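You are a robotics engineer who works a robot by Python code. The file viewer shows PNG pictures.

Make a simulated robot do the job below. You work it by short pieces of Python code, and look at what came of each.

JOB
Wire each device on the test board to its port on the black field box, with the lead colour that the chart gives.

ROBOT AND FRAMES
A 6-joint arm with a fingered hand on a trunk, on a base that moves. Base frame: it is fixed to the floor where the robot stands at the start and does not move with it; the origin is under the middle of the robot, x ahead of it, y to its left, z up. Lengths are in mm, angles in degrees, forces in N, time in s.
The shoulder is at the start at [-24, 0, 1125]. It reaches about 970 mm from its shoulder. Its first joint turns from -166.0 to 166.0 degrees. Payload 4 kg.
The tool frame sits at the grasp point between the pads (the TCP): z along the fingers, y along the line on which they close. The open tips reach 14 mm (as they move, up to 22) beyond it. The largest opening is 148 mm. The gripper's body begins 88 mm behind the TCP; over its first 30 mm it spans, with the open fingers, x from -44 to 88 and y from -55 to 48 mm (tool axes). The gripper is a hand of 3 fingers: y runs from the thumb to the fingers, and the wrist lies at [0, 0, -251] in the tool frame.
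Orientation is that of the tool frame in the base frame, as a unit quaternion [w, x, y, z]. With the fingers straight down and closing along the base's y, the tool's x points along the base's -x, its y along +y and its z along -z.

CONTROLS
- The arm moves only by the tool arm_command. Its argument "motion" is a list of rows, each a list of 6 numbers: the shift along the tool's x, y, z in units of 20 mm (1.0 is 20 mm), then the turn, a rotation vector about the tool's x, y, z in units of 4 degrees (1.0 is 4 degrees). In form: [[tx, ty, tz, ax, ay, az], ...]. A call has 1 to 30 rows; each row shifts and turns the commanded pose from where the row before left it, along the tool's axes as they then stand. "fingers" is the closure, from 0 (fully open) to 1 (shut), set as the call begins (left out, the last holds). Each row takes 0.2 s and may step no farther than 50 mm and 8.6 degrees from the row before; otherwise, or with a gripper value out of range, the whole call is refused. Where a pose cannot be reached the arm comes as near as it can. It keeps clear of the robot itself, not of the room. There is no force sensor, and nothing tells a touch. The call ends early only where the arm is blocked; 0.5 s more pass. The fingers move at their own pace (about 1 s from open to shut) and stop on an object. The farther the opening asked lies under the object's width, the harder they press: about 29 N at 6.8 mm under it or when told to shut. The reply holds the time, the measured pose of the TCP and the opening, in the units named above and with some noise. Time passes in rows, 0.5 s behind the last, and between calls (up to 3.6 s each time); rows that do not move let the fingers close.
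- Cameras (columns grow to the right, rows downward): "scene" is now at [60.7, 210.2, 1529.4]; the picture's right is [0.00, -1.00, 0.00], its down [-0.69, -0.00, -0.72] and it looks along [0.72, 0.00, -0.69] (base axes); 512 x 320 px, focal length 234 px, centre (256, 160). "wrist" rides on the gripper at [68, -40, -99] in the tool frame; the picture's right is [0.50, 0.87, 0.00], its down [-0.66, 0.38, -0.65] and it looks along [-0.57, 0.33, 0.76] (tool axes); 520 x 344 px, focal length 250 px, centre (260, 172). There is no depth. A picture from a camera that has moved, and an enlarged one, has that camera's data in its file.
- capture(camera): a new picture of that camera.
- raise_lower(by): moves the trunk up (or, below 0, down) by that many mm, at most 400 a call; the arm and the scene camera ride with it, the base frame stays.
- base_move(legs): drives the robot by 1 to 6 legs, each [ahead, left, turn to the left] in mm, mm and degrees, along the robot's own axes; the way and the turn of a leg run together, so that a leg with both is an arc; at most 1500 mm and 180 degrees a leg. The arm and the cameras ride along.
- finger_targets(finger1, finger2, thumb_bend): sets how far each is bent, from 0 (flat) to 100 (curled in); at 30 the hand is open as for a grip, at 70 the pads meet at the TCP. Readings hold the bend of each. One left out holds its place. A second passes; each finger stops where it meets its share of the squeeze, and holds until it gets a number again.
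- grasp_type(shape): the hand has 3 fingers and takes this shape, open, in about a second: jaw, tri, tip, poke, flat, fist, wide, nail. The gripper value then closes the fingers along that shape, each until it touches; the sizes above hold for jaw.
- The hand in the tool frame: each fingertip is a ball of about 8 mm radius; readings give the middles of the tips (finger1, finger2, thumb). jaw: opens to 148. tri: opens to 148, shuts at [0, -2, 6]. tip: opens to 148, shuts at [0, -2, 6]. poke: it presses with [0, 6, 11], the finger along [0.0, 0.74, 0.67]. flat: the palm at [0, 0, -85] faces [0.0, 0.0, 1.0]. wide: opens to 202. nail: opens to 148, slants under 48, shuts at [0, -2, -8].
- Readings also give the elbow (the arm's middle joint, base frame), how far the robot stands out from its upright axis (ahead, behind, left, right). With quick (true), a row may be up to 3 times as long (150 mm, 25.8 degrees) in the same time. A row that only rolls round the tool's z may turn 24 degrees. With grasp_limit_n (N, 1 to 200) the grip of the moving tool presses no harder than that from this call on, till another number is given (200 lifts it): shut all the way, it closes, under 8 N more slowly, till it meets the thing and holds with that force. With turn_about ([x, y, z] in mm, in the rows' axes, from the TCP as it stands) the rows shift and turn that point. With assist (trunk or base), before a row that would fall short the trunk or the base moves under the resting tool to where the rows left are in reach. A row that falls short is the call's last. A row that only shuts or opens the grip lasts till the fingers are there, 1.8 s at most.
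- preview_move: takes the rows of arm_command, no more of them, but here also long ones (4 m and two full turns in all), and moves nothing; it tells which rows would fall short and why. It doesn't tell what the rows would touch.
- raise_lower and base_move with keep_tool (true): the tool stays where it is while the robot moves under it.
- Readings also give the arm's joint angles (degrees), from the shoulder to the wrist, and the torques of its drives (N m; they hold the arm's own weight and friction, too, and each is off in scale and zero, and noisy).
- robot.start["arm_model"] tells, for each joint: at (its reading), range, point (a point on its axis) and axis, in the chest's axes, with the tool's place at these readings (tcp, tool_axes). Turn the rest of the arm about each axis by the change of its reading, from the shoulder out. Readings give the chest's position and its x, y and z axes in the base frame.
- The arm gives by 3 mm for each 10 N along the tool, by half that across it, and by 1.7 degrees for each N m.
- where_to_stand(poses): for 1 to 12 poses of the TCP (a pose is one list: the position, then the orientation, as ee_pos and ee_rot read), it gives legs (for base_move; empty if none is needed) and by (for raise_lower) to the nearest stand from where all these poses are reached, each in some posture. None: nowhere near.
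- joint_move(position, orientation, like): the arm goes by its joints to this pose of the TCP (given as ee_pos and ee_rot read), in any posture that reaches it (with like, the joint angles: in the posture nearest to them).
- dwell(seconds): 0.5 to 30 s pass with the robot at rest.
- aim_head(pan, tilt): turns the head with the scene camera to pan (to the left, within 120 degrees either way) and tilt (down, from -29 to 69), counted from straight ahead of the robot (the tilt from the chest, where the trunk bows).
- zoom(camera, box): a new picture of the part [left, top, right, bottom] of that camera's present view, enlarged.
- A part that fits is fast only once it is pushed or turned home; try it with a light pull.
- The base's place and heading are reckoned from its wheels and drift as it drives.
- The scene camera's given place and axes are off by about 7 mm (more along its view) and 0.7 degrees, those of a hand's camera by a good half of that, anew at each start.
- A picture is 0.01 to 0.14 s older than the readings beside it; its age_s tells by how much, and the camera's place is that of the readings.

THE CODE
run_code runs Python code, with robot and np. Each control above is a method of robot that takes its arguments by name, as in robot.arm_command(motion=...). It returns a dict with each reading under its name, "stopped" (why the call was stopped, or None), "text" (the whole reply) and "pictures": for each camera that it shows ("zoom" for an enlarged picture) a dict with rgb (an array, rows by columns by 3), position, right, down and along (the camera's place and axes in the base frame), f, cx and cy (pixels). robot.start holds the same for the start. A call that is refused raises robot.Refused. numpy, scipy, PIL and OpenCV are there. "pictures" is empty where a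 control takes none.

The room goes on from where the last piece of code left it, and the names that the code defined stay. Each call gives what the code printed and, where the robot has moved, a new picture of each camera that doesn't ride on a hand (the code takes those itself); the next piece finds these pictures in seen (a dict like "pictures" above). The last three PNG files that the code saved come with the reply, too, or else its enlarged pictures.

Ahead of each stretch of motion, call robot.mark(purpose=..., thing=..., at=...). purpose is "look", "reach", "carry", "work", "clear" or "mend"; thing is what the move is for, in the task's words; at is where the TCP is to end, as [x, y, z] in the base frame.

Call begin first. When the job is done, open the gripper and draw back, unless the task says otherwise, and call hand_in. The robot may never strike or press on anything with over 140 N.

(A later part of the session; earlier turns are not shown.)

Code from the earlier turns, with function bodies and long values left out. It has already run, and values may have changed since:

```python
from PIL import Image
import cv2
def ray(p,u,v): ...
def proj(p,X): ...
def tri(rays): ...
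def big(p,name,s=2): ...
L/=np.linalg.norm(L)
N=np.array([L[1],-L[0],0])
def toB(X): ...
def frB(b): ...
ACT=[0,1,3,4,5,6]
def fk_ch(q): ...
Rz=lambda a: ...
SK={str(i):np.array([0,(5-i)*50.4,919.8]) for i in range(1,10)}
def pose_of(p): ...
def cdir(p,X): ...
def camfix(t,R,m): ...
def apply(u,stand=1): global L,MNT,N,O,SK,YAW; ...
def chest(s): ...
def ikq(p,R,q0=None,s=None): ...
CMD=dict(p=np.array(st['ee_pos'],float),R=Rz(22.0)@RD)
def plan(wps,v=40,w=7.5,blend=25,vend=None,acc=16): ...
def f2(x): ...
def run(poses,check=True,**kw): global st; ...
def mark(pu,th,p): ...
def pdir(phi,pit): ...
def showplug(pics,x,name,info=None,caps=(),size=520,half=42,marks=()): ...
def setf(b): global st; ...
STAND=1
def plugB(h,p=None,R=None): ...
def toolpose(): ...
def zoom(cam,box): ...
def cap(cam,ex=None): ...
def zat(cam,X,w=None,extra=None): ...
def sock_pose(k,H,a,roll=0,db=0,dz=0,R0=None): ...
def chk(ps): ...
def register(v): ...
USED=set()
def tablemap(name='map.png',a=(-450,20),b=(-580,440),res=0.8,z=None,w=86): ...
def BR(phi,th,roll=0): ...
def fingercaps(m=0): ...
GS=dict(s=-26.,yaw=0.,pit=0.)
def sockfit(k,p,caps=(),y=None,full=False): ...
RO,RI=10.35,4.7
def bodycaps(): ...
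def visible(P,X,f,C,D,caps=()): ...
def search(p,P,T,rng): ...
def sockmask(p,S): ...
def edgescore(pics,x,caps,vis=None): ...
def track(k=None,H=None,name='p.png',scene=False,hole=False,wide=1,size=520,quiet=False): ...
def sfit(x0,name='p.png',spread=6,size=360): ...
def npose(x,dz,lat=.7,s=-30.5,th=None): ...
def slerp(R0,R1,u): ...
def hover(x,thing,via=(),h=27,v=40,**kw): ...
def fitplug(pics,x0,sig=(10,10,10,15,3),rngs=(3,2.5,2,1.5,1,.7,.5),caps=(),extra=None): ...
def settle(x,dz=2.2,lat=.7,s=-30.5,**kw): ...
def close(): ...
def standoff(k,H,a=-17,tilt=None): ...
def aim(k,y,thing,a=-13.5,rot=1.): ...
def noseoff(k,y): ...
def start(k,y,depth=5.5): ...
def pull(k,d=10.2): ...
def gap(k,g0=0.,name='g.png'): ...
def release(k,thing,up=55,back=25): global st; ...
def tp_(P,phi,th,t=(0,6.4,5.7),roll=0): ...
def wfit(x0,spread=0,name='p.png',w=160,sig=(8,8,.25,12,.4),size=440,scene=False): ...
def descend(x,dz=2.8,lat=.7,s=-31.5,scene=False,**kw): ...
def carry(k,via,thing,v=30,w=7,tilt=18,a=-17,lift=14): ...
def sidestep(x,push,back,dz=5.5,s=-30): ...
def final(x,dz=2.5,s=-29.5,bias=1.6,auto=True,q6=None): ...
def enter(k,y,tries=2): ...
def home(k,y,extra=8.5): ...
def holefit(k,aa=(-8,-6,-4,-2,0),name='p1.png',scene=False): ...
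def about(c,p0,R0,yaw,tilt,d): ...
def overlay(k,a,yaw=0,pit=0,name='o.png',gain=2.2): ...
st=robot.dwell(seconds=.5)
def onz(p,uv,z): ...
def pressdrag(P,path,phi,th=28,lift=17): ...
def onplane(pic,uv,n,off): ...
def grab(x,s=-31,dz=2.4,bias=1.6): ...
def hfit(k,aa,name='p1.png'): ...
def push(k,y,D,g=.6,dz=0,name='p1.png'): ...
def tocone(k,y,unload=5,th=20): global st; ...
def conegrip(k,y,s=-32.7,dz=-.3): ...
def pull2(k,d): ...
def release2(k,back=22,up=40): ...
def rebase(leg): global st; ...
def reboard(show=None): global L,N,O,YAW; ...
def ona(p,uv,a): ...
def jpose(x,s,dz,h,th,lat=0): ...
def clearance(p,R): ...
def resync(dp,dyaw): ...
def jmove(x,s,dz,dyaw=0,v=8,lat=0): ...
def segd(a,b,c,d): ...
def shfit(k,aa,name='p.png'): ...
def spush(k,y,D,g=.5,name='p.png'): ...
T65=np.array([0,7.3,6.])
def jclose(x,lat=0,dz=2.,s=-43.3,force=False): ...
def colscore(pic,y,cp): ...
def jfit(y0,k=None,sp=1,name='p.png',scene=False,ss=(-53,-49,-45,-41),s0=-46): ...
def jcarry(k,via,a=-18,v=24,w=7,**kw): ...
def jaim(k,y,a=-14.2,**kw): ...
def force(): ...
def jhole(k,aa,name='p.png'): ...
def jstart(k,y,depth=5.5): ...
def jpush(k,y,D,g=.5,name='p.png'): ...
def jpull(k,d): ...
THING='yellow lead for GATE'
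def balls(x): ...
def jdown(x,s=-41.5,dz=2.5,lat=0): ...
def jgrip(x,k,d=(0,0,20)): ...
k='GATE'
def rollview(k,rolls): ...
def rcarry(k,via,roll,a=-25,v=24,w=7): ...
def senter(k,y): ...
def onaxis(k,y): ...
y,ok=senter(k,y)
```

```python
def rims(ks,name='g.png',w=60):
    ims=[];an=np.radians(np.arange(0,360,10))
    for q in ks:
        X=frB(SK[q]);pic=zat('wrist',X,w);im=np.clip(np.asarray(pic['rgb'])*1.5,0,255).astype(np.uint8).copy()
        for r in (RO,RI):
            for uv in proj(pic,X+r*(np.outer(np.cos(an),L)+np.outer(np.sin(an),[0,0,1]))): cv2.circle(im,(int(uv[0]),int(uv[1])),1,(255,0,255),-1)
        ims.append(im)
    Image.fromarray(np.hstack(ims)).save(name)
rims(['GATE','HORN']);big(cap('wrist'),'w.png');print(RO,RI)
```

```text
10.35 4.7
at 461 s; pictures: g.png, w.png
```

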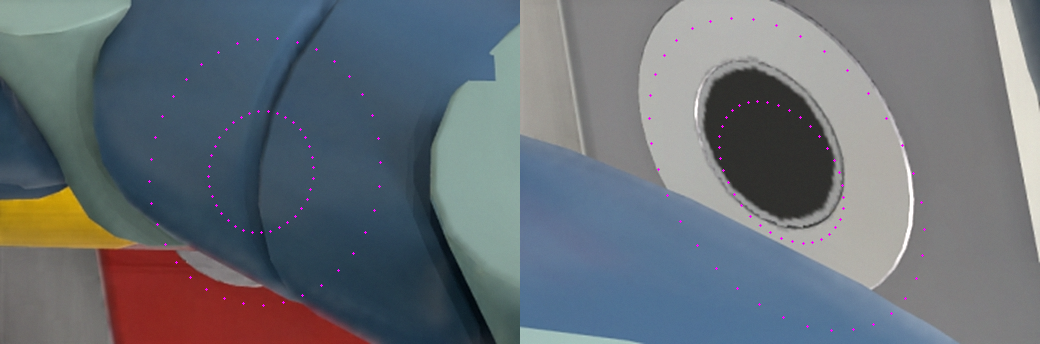

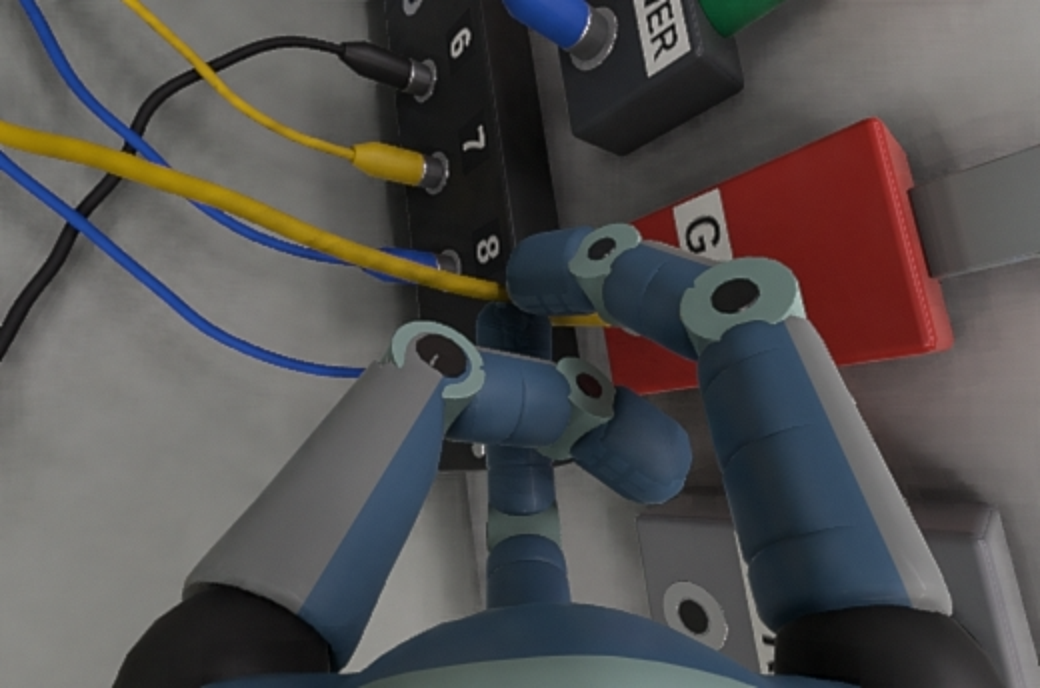

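```python
def truepose(names=None,y=None):
    p,R=toolpose();W=cap('wrist');cp=fingercaps(.5);ob={};raw=None;ii=[]
    for k in (names or SK):
        X=frB(SK[k]);d=X-W['position'];dist=np.linalg.norm(d)
        if d@W['along']<30 or d@N/dist<.3 or dist>(330 if k not in USED else 240): continue
        u,v=proj(W,X)
        if not(8<u<512 and 8<v<(296 if 150<u<330 else 325)): continue
        q=zat('wrist',X,min(max(87,60*250/(d@W['along'])*1.2),260));Xf,n=sockfit(k,q,cp,y if k not in USED else np.r_[SK[k]-[.4,0,0],0,0])
        if n>=(22 if k not in USED else 17) and np.linalg.norm(Xf-X)<3.5: ob[k]=cdir(q,Xf);raw=q['raw'];ii.append('%s:%d'%(k,n))
    if not ob: return p,R,None,[]
    t,Rr=pose_of(raw);v=dict(cam='wrist',stand=STAND,t=t,R=Rr,ob=ob);ex,res=register(v);t0,R0=camfix(t,Rr,MNT['wrist']);t1,R1=camfix(t,Rr,MNT['wrist']+ex);Q=R1@R0.T
    return t1+Q@(p-t0),Q@R,ex,ii+[round(float(res),2)]
y=onaxis(k,shfit(k,(-10,-8,-6),'p2.png'))
if y[0]>-9: y=onaxis(k,spush(k,y,17,g=.4,name='p1.png'))
```

```text
['TOWER:20', 'HORN:32', 0.03] 1882 ring [-7.29, -0.07, 0.31] ang [0.4 0.7] balls [[-50.0, 0.5, 9.4], [-47.1, -8.4, -4.4]] tips [[8.2, -3.8, -0.3], [-8.3, -1.2, 0.4], [0.2, 28.1, -39.2]] dtq [-0.4, 0.2, -0.1, -0.6, 0.6, -0.7, -0.1]
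on axis [-6.83, -0.24, 0.01] F [ 4.8  0.5 -0.3]
t 462.8 rows 6 at [-40.79, -204.66, 1010.0] err [-5.42, -2.65, 1.53] [-0.05, 0.1, 0.07] q [24, 28, 81, 78, 71, -43]
['TOWER:19', 'HORN:26', 0.01] 1562 ring [0.01, -0.21, 0.84] ang [-0.1  3. ] balls [[-47.5, -0.2, 10.3], [-46.2, -8.1, -3.7]] tips [[8.0, -7.5, -1.7], [-8.1, -6.3, -0.8], [-0.4, 28.0, -40.1]] dtq [-0.6, -0.4, 0.0, -2.8, 2.0, -2.3, -0.0]
on axis [0.87, -0.52, 0.28] F [14.5  0.1  0.2]
at 463 s; pictures: scene, p2.png, p1.png
```

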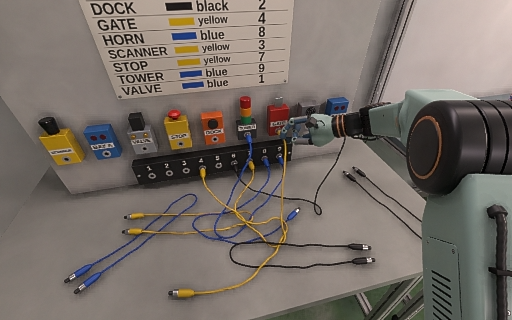

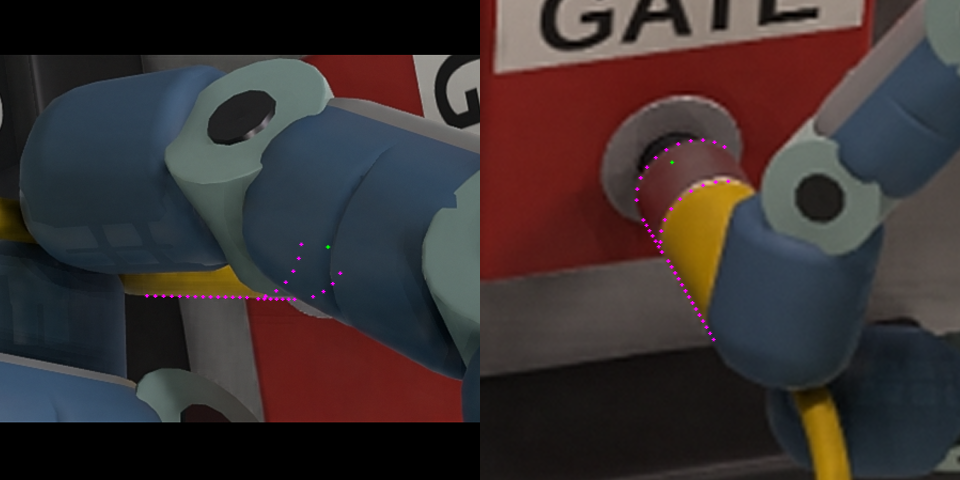

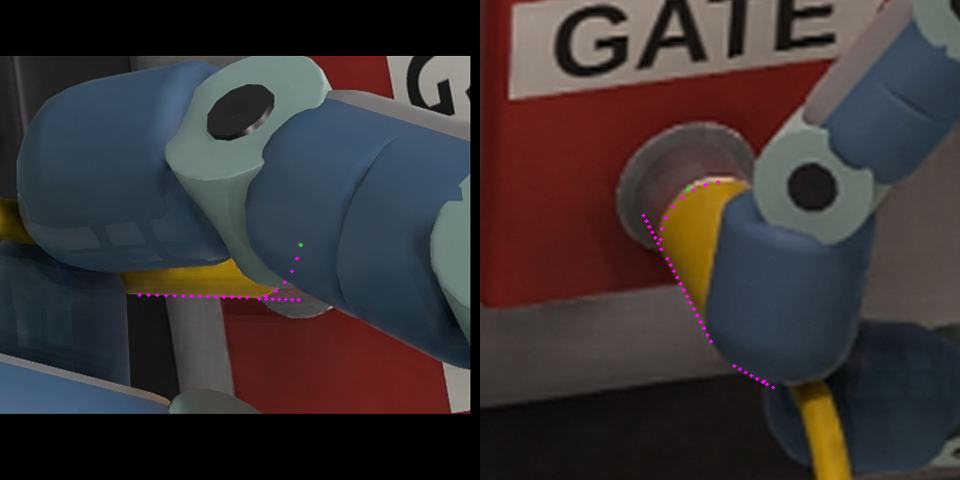

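```python
import inspect, time
big(cap('scene'),'s.png')
print(k,THING,force(),toB(CMD['p']),st['fingertips'])
```

```text
GATE yellow lead for GATE [14.5  0.1  0.2] [ -34.5 -202.9 1009.6] [[8.0, -7.5, -1.7], [-8.1, -6.3, -0.8], [-0.4, 28.0, -40.1]]
at 463 s; pictures: s.png
```

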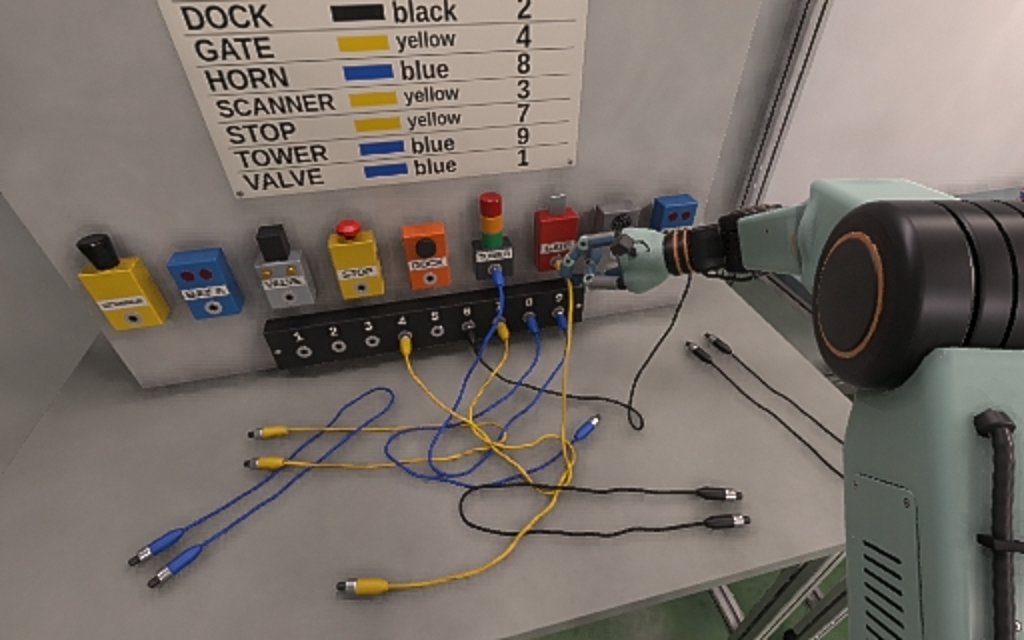

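```python
t0=time.time()
mark('work',THING,CMD['p']-19*N)
p0=CMD['p'].copy();R0=CMD['R']
run([(p0+1.2*N,R0)]+[(p0-N*d,R0) for d in (3,9,15,20)])
y=onaxis(k,shfit(k,(-2,0)));print(time.time()-t0)
```

```text
t 464.3 rows 5 at [-51.45, -203.83, 1010.0] err [3.35, -0.66, 0.41] [-0.05, 0.04, -0.37] q [24, 26, 86, 79, 70, -46]
['TOWER:25', 'HORN:40', 0.01] 1516 ring [-0.1, -0.26, -0.13] ang [ 0.3 -0.5] balls [[-49.8, 0.2, 6.7], [-47.1, -8.0, -5.9]] tips [[6.5, 1.9, 2.2], [-8.6, 4.2, 2.7], [-0.3, 28.4, -40.8]] dtq [0.0, -1.2, -0.1, 1.9, -1.1, 1.1, -0.0]
on axis [-0.41, -0.14, 0.08] F [-7.5  0.1 -0. ]
47.12005615234375
at 464 s; pictures: scene, p.png
```

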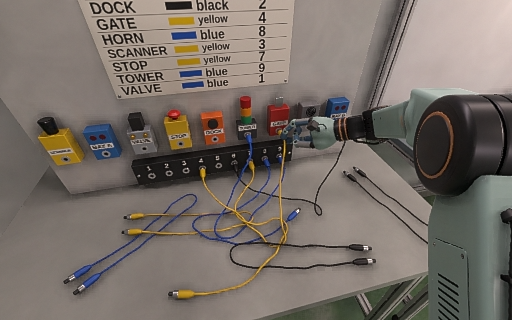

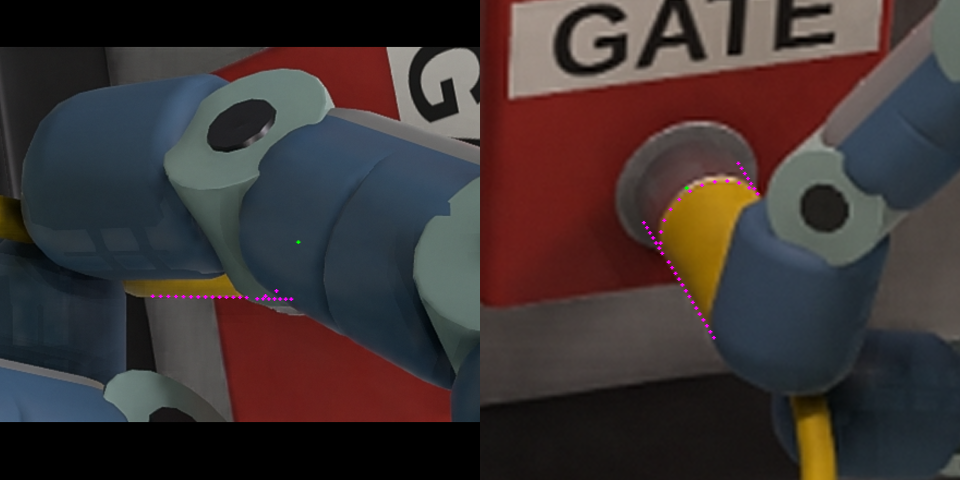

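```python
USED.add('GATE')
tablemap('map.png',a=(-450,0),b=(-520,400),res=.8)
x=sfit((-196,-205,-55),'p.png',spread=4)
```

```text
[-200.75, -201.34, 857.28, -57.04, -0.58] sc 2992 105 105
at 464 s; pictures: map.png, p.png
```

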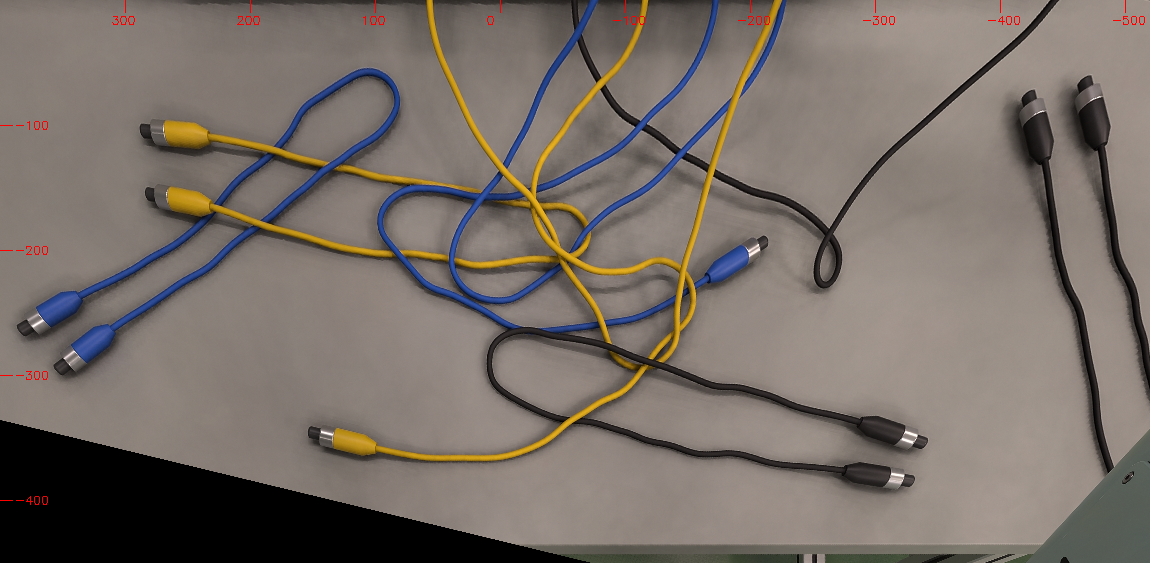

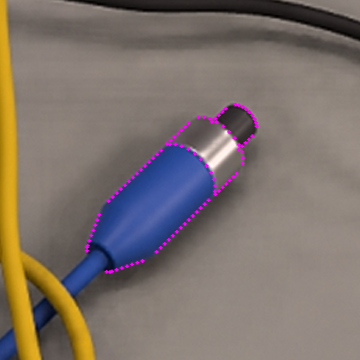

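```python
W=cap('wrist');big(W,'w.png');S=zoom('scene',[230,115,330,265]) if False else None
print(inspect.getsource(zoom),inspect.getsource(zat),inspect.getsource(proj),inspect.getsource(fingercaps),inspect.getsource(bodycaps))
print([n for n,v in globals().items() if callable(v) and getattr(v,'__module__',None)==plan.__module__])
```

```text
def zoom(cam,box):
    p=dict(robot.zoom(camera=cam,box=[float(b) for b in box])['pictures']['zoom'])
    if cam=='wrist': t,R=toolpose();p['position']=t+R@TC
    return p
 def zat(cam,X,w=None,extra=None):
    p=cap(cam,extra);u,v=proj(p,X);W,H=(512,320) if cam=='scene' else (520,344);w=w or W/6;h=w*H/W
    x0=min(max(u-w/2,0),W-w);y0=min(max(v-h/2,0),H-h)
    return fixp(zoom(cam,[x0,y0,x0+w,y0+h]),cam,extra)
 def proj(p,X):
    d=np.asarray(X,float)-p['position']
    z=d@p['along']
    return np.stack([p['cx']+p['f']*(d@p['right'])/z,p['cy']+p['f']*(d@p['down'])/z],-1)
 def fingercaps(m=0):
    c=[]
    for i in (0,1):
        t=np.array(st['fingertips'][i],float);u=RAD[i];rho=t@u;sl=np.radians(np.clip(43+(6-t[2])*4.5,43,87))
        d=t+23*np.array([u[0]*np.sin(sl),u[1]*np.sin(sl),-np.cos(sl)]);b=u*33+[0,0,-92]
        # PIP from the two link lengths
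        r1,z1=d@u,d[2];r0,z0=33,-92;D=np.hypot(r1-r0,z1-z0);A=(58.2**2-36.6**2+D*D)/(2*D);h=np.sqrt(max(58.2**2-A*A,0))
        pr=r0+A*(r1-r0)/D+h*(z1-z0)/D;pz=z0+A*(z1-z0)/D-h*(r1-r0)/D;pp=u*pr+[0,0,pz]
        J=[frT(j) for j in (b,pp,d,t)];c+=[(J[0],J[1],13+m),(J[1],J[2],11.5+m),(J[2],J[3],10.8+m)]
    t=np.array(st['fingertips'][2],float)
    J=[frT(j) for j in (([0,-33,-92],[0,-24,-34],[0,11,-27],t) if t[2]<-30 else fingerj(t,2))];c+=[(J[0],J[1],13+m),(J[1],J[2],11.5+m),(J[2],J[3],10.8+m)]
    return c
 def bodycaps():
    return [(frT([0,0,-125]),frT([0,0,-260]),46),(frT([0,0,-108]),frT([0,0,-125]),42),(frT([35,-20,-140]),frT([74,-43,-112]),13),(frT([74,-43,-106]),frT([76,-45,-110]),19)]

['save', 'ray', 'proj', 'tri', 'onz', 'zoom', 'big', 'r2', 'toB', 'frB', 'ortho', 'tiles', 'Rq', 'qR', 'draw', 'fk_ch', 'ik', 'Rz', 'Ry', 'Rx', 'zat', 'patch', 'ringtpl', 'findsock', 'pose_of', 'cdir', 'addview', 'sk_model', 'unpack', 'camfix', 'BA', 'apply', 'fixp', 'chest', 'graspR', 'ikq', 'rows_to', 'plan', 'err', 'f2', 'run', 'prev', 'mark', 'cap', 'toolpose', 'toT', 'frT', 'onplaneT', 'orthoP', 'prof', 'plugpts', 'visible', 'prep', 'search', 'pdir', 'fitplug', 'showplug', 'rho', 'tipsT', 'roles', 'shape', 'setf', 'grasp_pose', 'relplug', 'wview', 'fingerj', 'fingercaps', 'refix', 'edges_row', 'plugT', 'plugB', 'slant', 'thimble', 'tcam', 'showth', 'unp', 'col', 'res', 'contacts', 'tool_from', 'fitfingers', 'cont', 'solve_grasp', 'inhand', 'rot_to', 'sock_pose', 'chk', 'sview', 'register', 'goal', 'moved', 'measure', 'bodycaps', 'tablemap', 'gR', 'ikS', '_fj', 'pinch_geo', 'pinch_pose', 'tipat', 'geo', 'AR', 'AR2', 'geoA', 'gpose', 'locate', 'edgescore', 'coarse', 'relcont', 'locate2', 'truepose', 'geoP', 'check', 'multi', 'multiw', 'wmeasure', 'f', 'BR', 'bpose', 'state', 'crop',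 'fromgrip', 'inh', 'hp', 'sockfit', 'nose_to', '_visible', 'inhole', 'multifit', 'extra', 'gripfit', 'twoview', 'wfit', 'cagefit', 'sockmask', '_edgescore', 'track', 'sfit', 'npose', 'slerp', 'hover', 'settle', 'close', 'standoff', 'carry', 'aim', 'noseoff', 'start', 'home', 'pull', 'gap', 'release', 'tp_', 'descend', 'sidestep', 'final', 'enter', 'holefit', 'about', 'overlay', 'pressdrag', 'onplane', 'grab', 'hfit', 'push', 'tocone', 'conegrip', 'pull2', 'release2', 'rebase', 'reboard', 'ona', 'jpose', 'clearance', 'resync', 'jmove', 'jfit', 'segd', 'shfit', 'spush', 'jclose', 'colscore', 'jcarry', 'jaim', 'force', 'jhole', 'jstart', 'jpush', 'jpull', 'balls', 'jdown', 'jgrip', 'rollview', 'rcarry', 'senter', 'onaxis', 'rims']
at 464 s; pictures: w.png
```

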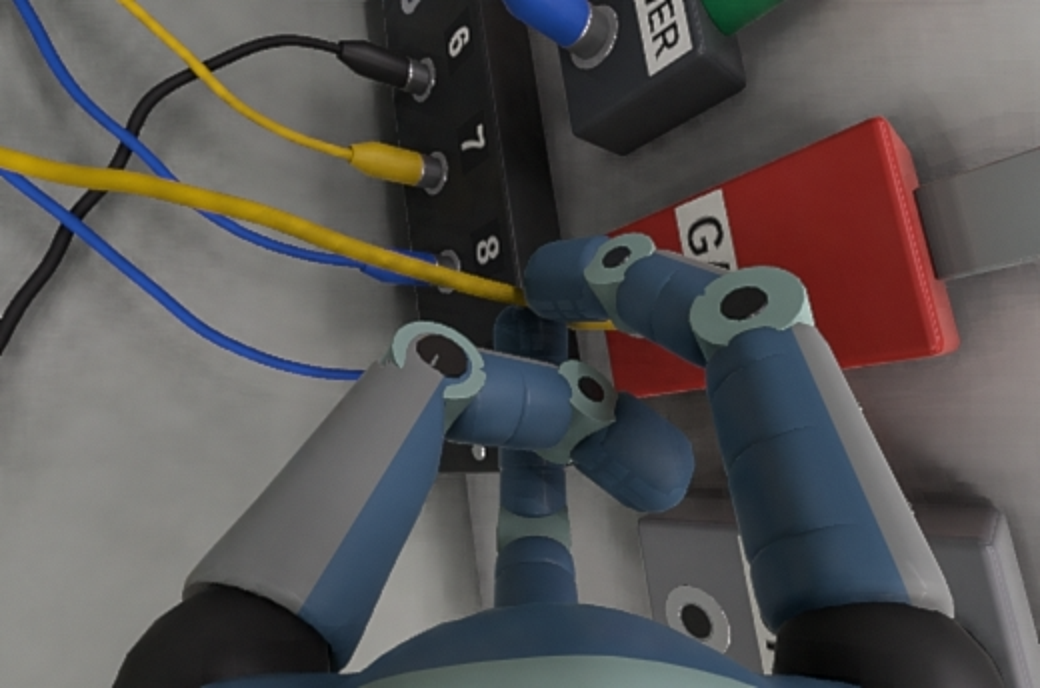

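```python
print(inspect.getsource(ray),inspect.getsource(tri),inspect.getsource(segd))
S=cap('scene');C=S['position']
tb=np.array([(100,-262),(0,-222),(-48,-200),(-104,-178),(-160,-160),(-216,-146),(-272,-142),(-290,-128)])
tt=np.linspace(0,len(tb)-1,300);TB=np.stack([np.interp(tt,np.arange(len(tb)),tb[:,j]) for j in (0,1)],1)
for uv in [(500,292),(400,263),(300,230),(200,198),(100,177),(5,159)]:
    u,v=np.array(uv)/2;d=W['along']+W['right']*(u-W['cx'])/W['f']+W['down']*(v-W['cy'])/W['f'];d/=np.linalg.norm(d)
    best=None
    for ab in TB:
        e=frB(np.r_[ab,854])-C;e/=np.linalg.norm(e);s=np.linalg.lstsq(np.c_[d,-e],C-W['position'],rcond=None)[0];X=W['position']+d*s[0];r=np.linalg.norm(X-C-e*s[1])
        if best is None or r<best[0]: best=(r,toB(X),ab)
    print(uv,round(best[0],1),best[1].round(),best[2].round())
```

```text
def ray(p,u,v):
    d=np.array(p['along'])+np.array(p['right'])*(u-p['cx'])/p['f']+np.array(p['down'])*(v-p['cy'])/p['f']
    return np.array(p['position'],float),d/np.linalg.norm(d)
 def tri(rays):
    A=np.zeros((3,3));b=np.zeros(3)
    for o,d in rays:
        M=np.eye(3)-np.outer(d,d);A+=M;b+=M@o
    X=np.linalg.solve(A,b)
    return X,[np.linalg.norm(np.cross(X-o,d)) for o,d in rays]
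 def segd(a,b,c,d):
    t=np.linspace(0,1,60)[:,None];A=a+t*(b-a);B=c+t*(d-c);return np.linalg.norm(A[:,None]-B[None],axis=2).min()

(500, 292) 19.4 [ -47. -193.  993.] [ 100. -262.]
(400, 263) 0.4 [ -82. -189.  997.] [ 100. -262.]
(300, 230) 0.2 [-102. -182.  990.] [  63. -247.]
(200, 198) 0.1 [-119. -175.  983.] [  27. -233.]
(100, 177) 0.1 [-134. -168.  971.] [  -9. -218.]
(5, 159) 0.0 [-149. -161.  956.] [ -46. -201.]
at 464 s; pictures: none, as the robot has not moved
```

```python
def unroll(ro,d=(20,38)):
    """waypoints that take the opened fingers off a device plug"""
    R0=CMD['R'];u=-R0[:,2];u=u-(u@N)*N;u/=np.linalg.norm(u);p0=CMD['p']
    return [(p0+u*d[0],R0),(p0+u*d[1]-4*N,R0)]
pg,Rg=jpose(x,-41.5,2.6,x[3],27)
mark('clear',THING,CMD['p']+[0,0,30]);setf([63,63,None])
wp=unroll(60)+[tp_((-120,-258,1040),-15,27,T65,25),tp_((-212,-222,960),-50,27,T65),tp_((-230,-180,905),x[3],27,T65),(pg+[0,0,19],Rg)]
ps=plan(wp,v=32,w=7.5,blend=18);chk(ps)
i=4;run(ps[:i]) if False else None
THING='blue lead for HORN';k='HORN';mark('reach',THING,pg)
run(ps);setf([66,66,None]);big(cap('wrist'),'w.png');x=wfit(x,spread=2)
```

```text
bend [63.0, 63.0, 100.0] tips [[18.8, 10.4, 5.1], [-18.3, 10.6, 4.7], [0.2, 27.9, -39.9]] 
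q min [-15, -2, 83, -43, 35, -45, 0] max [28, 26, 116, 78, 73, 104, 0]
t 469.1 rows 17 at [-230.6, -158.88, 881.9] err [-1.56, -0.27, 0.81] [-0.22, -0.06, 0.04] q [-15, 9, 116, -44, 44, 104]
bend [66.0, 66.0, 100.0] tips [[13.2, 8.7, 6.5], [-13.7, 8.2, 5.5], [0.5, 28.1, -38.4]] 
[-202.98, -200.54, 857.33, -62.43, -0.48] sc 815 inl 31/31 [] balls [[-40.0, 9.5, 22.5], [-38.3, -17.3, 23.2]] hand-cmd [-1.5, -0.3, 1.1] tq [-14.04, -6.78, 0.12]
at 470 s; pictures: scene, w.png, p.png
```

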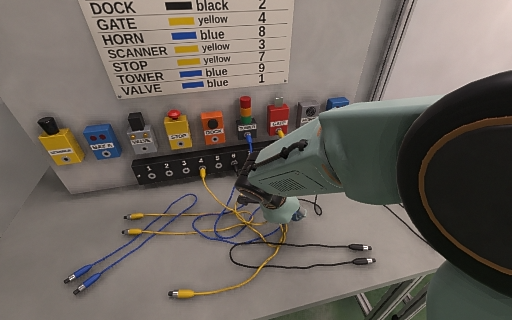

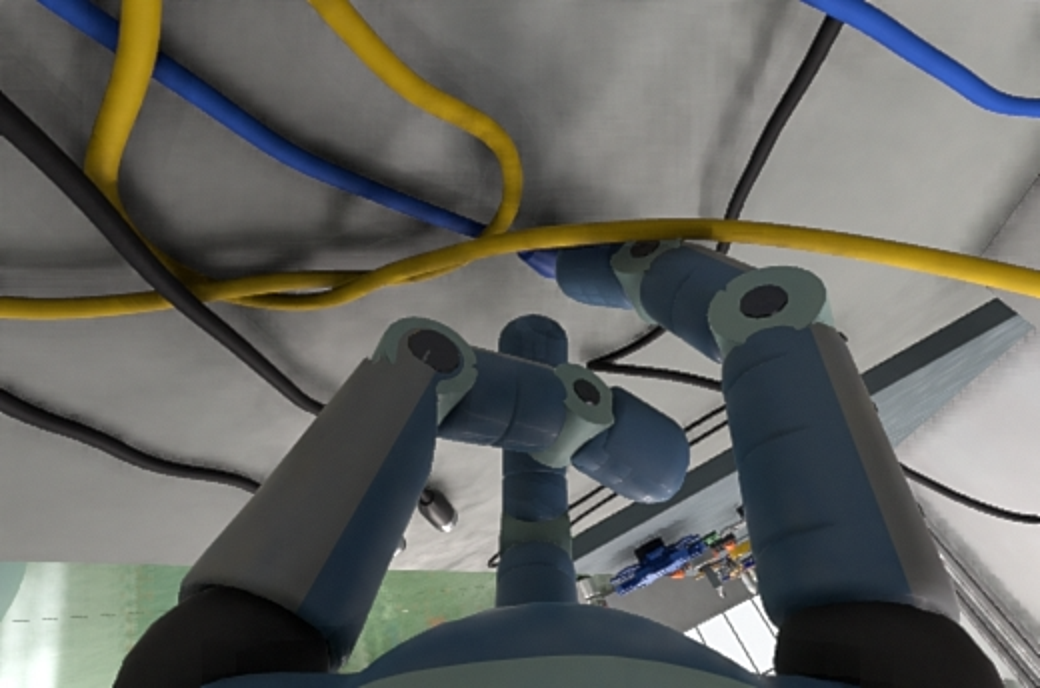

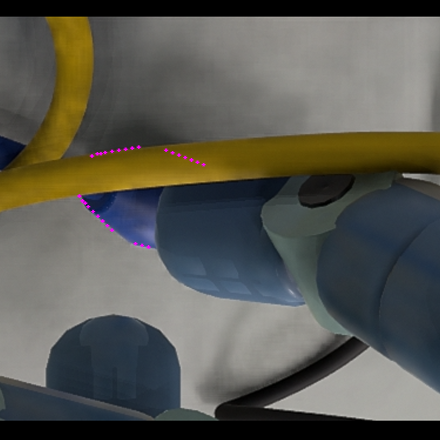

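```python
xs=np.array([-200.75,-201.34,857.3,-57.04,-.5])
p,R,ex,ks=truepose();pic=zat('wrist',frB(xs[:3])-40*pdir(xs[3],0),110,ex);cp=fingercaps(-.8)+bodycaps()
showplug([pic],xs,'p1.png',caps=cp,size=600,half=30)
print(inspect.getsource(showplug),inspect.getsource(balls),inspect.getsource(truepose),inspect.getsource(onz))
Image.fromarray(np.asarray(pic['rgb']).astype(np.uint8)).save('p2.png');print(pic['rgb'].shape,balls(xs))
```

```text
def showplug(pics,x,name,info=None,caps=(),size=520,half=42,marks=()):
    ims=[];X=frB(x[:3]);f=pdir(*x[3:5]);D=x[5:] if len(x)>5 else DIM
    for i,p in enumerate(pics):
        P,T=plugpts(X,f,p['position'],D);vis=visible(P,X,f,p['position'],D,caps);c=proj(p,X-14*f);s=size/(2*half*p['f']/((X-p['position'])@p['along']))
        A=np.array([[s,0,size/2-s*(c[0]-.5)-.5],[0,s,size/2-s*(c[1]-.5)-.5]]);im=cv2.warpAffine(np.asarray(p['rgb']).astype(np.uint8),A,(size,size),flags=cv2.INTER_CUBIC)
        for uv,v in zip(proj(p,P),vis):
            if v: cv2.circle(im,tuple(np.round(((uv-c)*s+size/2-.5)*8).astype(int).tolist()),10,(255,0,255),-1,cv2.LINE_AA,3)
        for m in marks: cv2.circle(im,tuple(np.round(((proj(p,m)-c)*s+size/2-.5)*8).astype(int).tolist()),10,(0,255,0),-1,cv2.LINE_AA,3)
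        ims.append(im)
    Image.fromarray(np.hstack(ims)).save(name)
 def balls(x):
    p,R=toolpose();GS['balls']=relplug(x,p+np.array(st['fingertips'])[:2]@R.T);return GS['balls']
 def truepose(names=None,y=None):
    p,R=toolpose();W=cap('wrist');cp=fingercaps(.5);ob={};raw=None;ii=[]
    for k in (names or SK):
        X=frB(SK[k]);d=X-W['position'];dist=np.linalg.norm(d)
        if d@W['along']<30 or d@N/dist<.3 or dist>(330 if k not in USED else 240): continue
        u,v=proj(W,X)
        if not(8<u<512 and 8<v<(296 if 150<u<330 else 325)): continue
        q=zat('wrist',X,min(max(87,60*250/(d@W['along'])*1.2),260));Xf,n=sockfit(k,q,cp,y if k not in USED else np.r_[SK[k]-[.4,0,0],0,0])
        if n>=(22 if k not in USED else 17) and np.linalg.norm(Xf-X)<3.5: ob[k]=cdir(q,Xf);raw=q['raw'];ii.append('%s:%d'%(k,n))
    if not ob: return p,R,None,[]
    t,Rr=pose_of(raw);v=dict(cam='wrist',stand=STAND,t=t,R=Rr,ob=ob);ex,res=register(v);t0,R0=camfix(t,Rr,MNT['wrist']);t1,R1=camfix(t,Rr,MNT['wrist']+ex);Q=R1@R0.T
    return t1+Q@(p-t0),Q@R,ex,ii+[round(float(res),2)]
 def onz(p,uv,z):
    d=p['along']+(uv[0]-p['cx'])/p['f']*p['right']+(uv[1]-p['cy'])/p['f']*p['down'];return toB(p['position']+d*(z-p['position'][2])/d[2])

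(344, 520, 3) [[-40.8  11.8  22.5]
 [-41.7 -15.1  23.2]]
at 470 s; pictures: p1.png, p2.png
```

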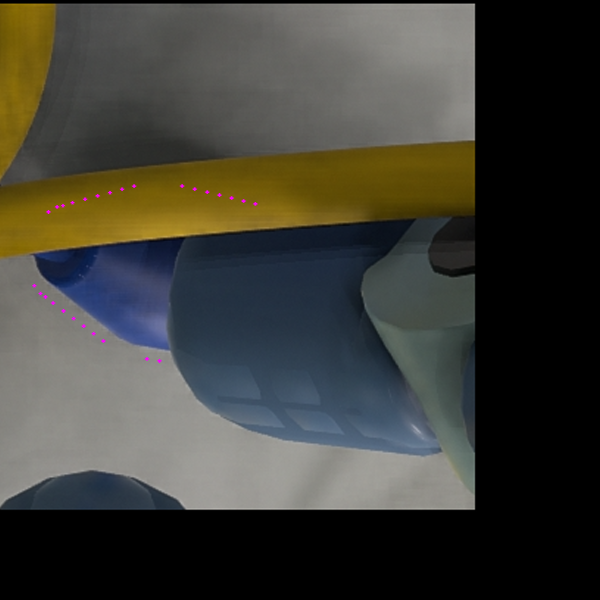

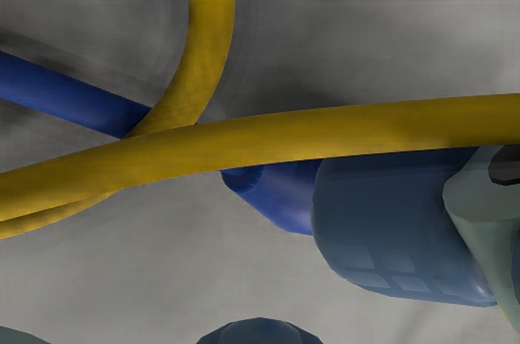

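```python
x=xs.copy();x[:3]+=(-1.5*pdir(xs[3],0)+1.8*pdir(xs[3]+90,0))@Rz(YAW)
x2=jdown(x);big(cap('wrist'),'w.png')
```

```text
t 470.9 rows 3 at [-228.53, -156.15, 863.1] err [-1.63, -1.25, 2.08] [-0.22, -0.1, 0.05] q [-16, 11, 116, -46, 42, 107]
t 471.8 rows 1 at [-228.53, -155.61, 862.6] err [-1.27, -1.48, 2.91] [-0.23, -0.17, 0.04] q [-16, 11, 116, -46, 42, 107]
[-200.9, -202.19, 857.24, -62.07, -0.7] sc 1034 inl 35/36 [] balls [[-44.6, 11.4, 2.9], [-42.6, -14.7, 3.6]] hand-cmd [-1.3, -1.5, 2.9] tq [-12.36, -5.76, -0.2]
by the hover fit [[-41.3, 12.9, 3.0], [-41.5, -13.3, 3.7]] F [ 0.1  1.  -3.6]
at 472 s; pictures: scene, p.png, w.png
```

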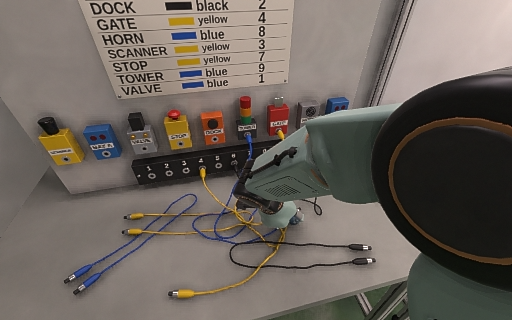

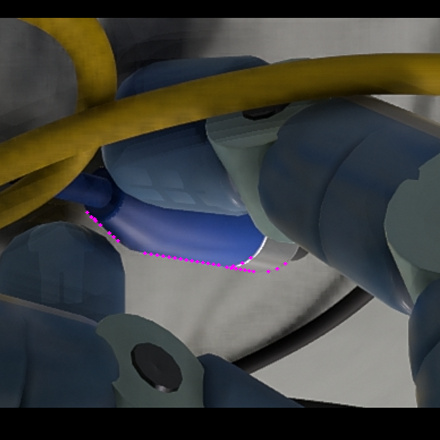

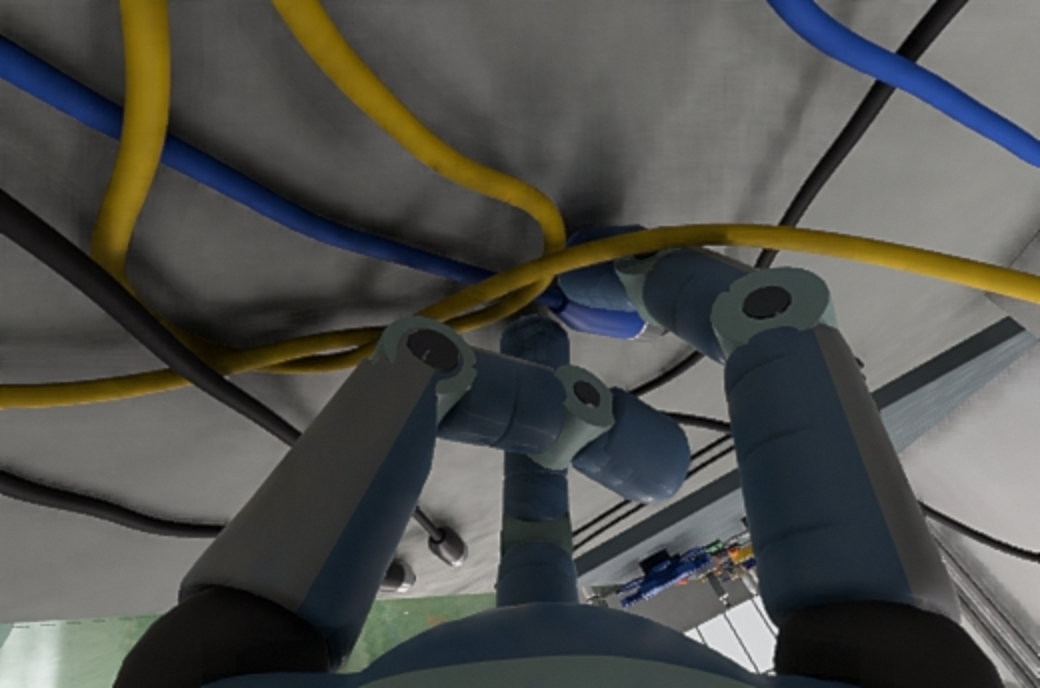

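```python
t0=time.time();y=jgrip(x2,k,d=(0,-6,20));big(cap('wrist'),'w.png');print(time.time()-t0);rollview(k,(35,42,48,54,60))
```

```text
bend [70.0, 70.0, 100.0] tips [[9.4, 3.1, 3.3], [-10.1, 2.5, 2.8], [0.6, 28.2, -39.8]] 
F [-1.   1.4 -4.1]
[] sc 1182 inl 34/38 sd [0.25, 1.52, 0.73, 0.51, 0.62] balls [[-54.9, 8.6, 1.8], [-52.6, -10.8, 2.2]] in hand: yaw -9.0 tilt 34.5 | ang [-66.0, -7.2] [-201.85, -207.09, 851.94]
t 473.7 rows 3 at [-227.22, -161.74, 880.1] err [0.12, -1.5, 0.84] [-0.08, -0.01, 0.1] q [-15, 9, 116, -44, 44, 104]
[[10.1, 1.9, 2.6], [-6.8, 0.1, 0.9], [0.6, 28.2, -39.8]]
[] sc 1008 inl 42/43 sd [0.15, 1.72, 0.78, 0.48, 0.36] balls [[-48.2, 9.0, -1.4], [-46.8, -8.0, -0.6]] in hand: yaw -12.6 tilt 32.2 | ang [-69.6, -5.0] [-207.93, -206.97, 876.16]
76.45028281211853
35 [7, 2, -3, -8] [31.0, 26.0, 77.0, -119.0, -69.0, 123.0] 0.0 wrist [-196.0, -444.0, 1167.0] body [-131.0, -373.0, 1087.0] cam [-177.0, -296.0, 1094.0]
42 [10, 4, 0, -6] [32.0, 28.0, 76.0, -114.0, -73.0, 122.0] 0.0 wrist [-196.0, -463.0, 1148.0] body [-131.0, -382.0, 1077.0] cam [-177.0, -307.0, 1094.0]
48 [12, 7, 3, -4] [33.0, 30.0, 76.0, -110.0, -77.0, 123.0] 0.0 wrist [-196.0, -476.0, 1130.0] body [-131.0, -388.0, 1068.0] cam [-177.0, -316.0, 1093.0]
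54 [15, 10, 4, -3] [34.0, 33.0, 75.0, -106.0, -81.0, 123.0] 0.0 wrist [-196.0, -488.0, 1111.0] body [-131.0, -394.0, 1059.0] cam [-177.0, -324.0, 1091.0]
60 [17, 12, 6, -2] [34.0, 35.0, 75.0, -102.0, -84.0, 124.0] 0.0 wrist [-196.0, -498.0, 1091.0] body [-131.0, -399.0, 1049.0] cam [-177.0, -333.0, 1088.0]
at 474 s; pictures: scene, p1.png, p.png, w.png
```

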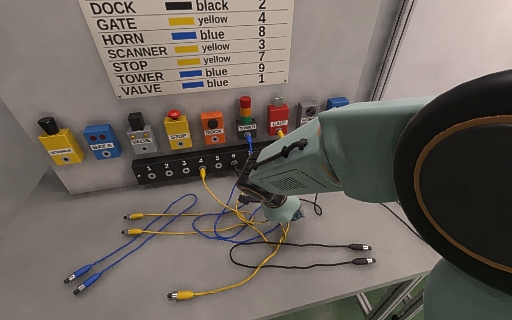

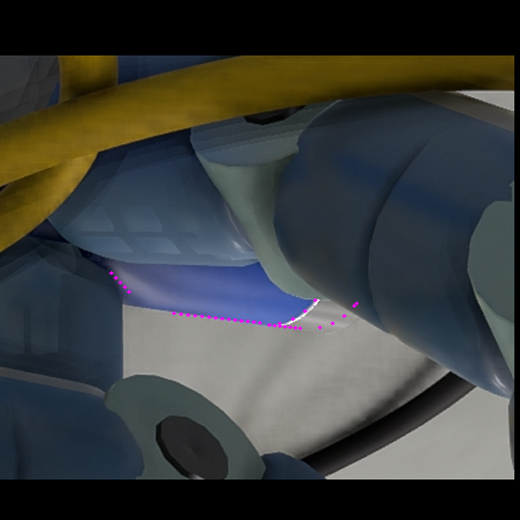

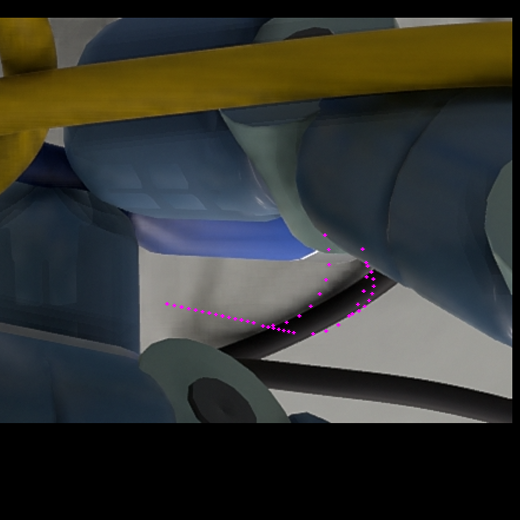

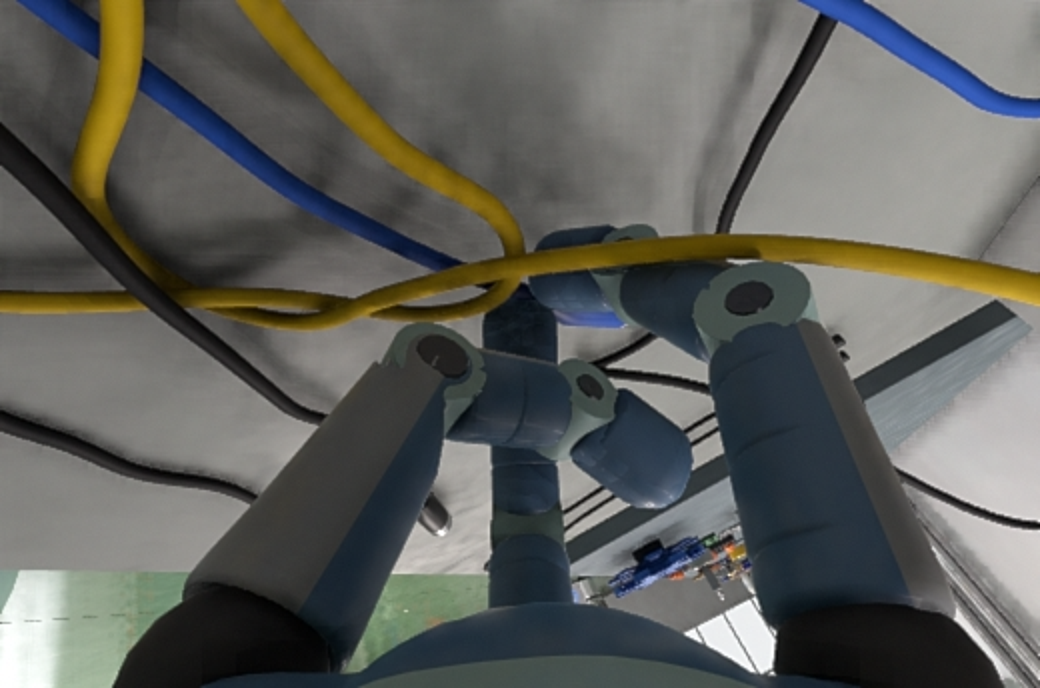

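```python
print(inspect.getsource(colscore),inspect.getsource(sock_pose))
t0=time.time();y=jfit(np.r_[0,0,0,-59,-4],sp=.4,ss=(-46,-43),s0=-44.5);print(time.time()-t0)
```

```text
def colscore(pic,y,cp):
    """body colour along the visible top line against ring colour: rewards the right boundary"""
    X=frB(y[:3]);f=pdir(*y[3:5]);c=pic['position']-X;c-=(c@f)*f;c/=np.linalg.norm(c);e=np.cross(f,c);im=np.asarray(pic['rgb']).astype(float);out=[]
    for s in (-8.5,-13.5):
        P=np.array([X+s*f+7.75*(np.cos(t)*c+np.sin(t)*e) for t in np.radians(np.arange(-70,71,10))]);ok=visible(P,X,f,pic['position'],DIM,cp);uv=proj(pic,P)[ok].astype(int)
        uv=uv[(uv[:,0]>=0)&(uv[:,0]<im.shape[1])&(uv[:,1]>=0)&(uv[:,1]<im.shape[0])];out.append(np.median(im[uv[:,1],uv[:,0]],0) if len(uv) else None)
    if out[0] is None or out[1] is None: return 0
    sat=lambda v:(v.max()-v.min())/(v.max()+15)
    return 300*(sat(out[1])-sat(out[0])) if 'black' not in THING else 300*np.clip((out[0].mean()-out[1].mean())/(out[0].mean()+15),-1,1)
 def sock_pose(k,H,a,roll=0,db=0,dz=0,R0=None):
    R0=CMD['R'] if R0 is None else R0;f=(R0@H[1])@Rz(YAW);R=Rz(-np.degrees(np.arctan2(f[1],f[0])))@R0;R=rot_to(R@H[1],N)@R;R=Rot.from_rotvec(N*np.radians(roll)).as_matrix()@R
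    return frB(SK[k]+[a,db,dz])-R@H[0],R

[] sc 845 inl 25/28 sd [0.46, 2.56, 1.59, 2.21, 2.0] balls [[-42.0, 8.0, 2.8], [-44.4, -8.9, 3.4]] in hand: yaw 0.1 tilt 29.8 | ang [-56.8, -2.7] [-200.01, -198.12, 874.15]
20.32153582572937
at 474 s; pictures: p.png
```

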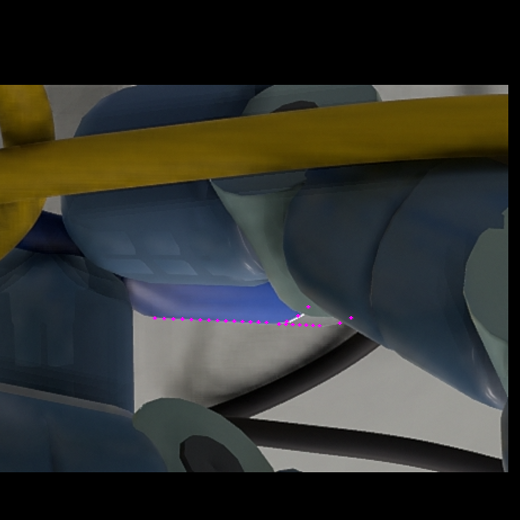

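```python
def nclear(k,rolls,aa=(-25,-12,0,6)):
    H=GS['H'];p,R=toolpose();CAPS=[((c[0]-p)@R,(c[1]-p)@R,c[2]) for c in fingercaps(0)+bodycaps()]
    for roll in rolls:
        out={}
        for q in USED:
            if np.linalg.norm(SK[q]-SK[k])>190: continue
            A=frB(SK[q]);m=99
            for a in aa:
                pg,Rg=sock_pose(k,H,a,roll=roll,R0=BR(0,28))
                m=min(m,min(min(segd(A,A-46*N,pg+Rg@c[0],pg+Rg@c[1])-8,segd(A-46*N,A-85*N+[0,0,-10],pg+Rg@c[0],pg+Rg@c[1])-3)-c[2] for c in CAPS))
            out[q]=round(m)
        print(roll,out)
rollview(k,(42,48,54));nclear(k,(42,48,54))
```

```text
42 [8, 4, 0, -5] [31.0, 27.0, 74.0, -120.0, -71.0, 140.0] 0.0 wrist [-187.0, -450.0, 1172.0] body [-124.0, -377.0, 1090.0] cam [-156.0, -297.0, 1115.0]
48 [11, 7, 2, -4] [32.0, 29.0, 73.0, -116.0, -75.0, 140.0] 0.0 wrist [-187.0, -466.0, 1155.0] body [-124.0, -385.0, 1082.0] cam [-156.0, -308.0, 1115.0]
54 [14, 9, 3, -3] [33.0, 32.0, 72.0, -112.0, -78.0, 140.0] 0.0 wrist [-187.0, -481.0, 1137.0] body [-124.0, -392.0, 1073.0] cam [-156.0, -319.0, 1113.0]
42 {'GATE': 77, '9': 99, 'BAYB': 12, '8': 99}
48 {'GATE': 78, '9': 99, 'BAYB': 8, '8': 99}
54 {'GATE': 79, '9': 99, 'BAYB': 3, '8': 99}
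at 474 s; pictures: none, as the robot has not moved
```

```python
y=rcarry(k,[((-222,-215,900),-52,27,0),((-195,-272,978),-30,27,12),((-122,-322,1032),-5,28,38)],48)
```

```text
q min [-13, -3, 75, -43, 27, -42, 0] max [34, 28, 118, 64, 75, 101, 0]
t 477.3 rows 16 at [-71.61, -305.64, 1009.2] err [-1.17, -1.22, 1.29] [-0.24, -0.01, -0.24] q [32, 28, 75, 64, 74, -41]
[[11.4, -2.0, 2.1], [-3.1, -7.4, -1.9], [0.6, 28.2, -39.8]]
['GATE:18', 'BAYB:17', 0.0] sc 316 inl 41/43 sd [0.3, 0.14, 0.21, 0.31, 0.28] balls [[-39.1, 6.6, 10.9], [-44.0, -4.6, 0.7]] in hand: yaw -6.5 tilt 24.0 | ang [-9.0, -1.0] ring [-34.48, -9.15, -2.95] nose [-23.62, -10.87, -3.14]
at 477 s; pictures: scene, w.png, p.png
```

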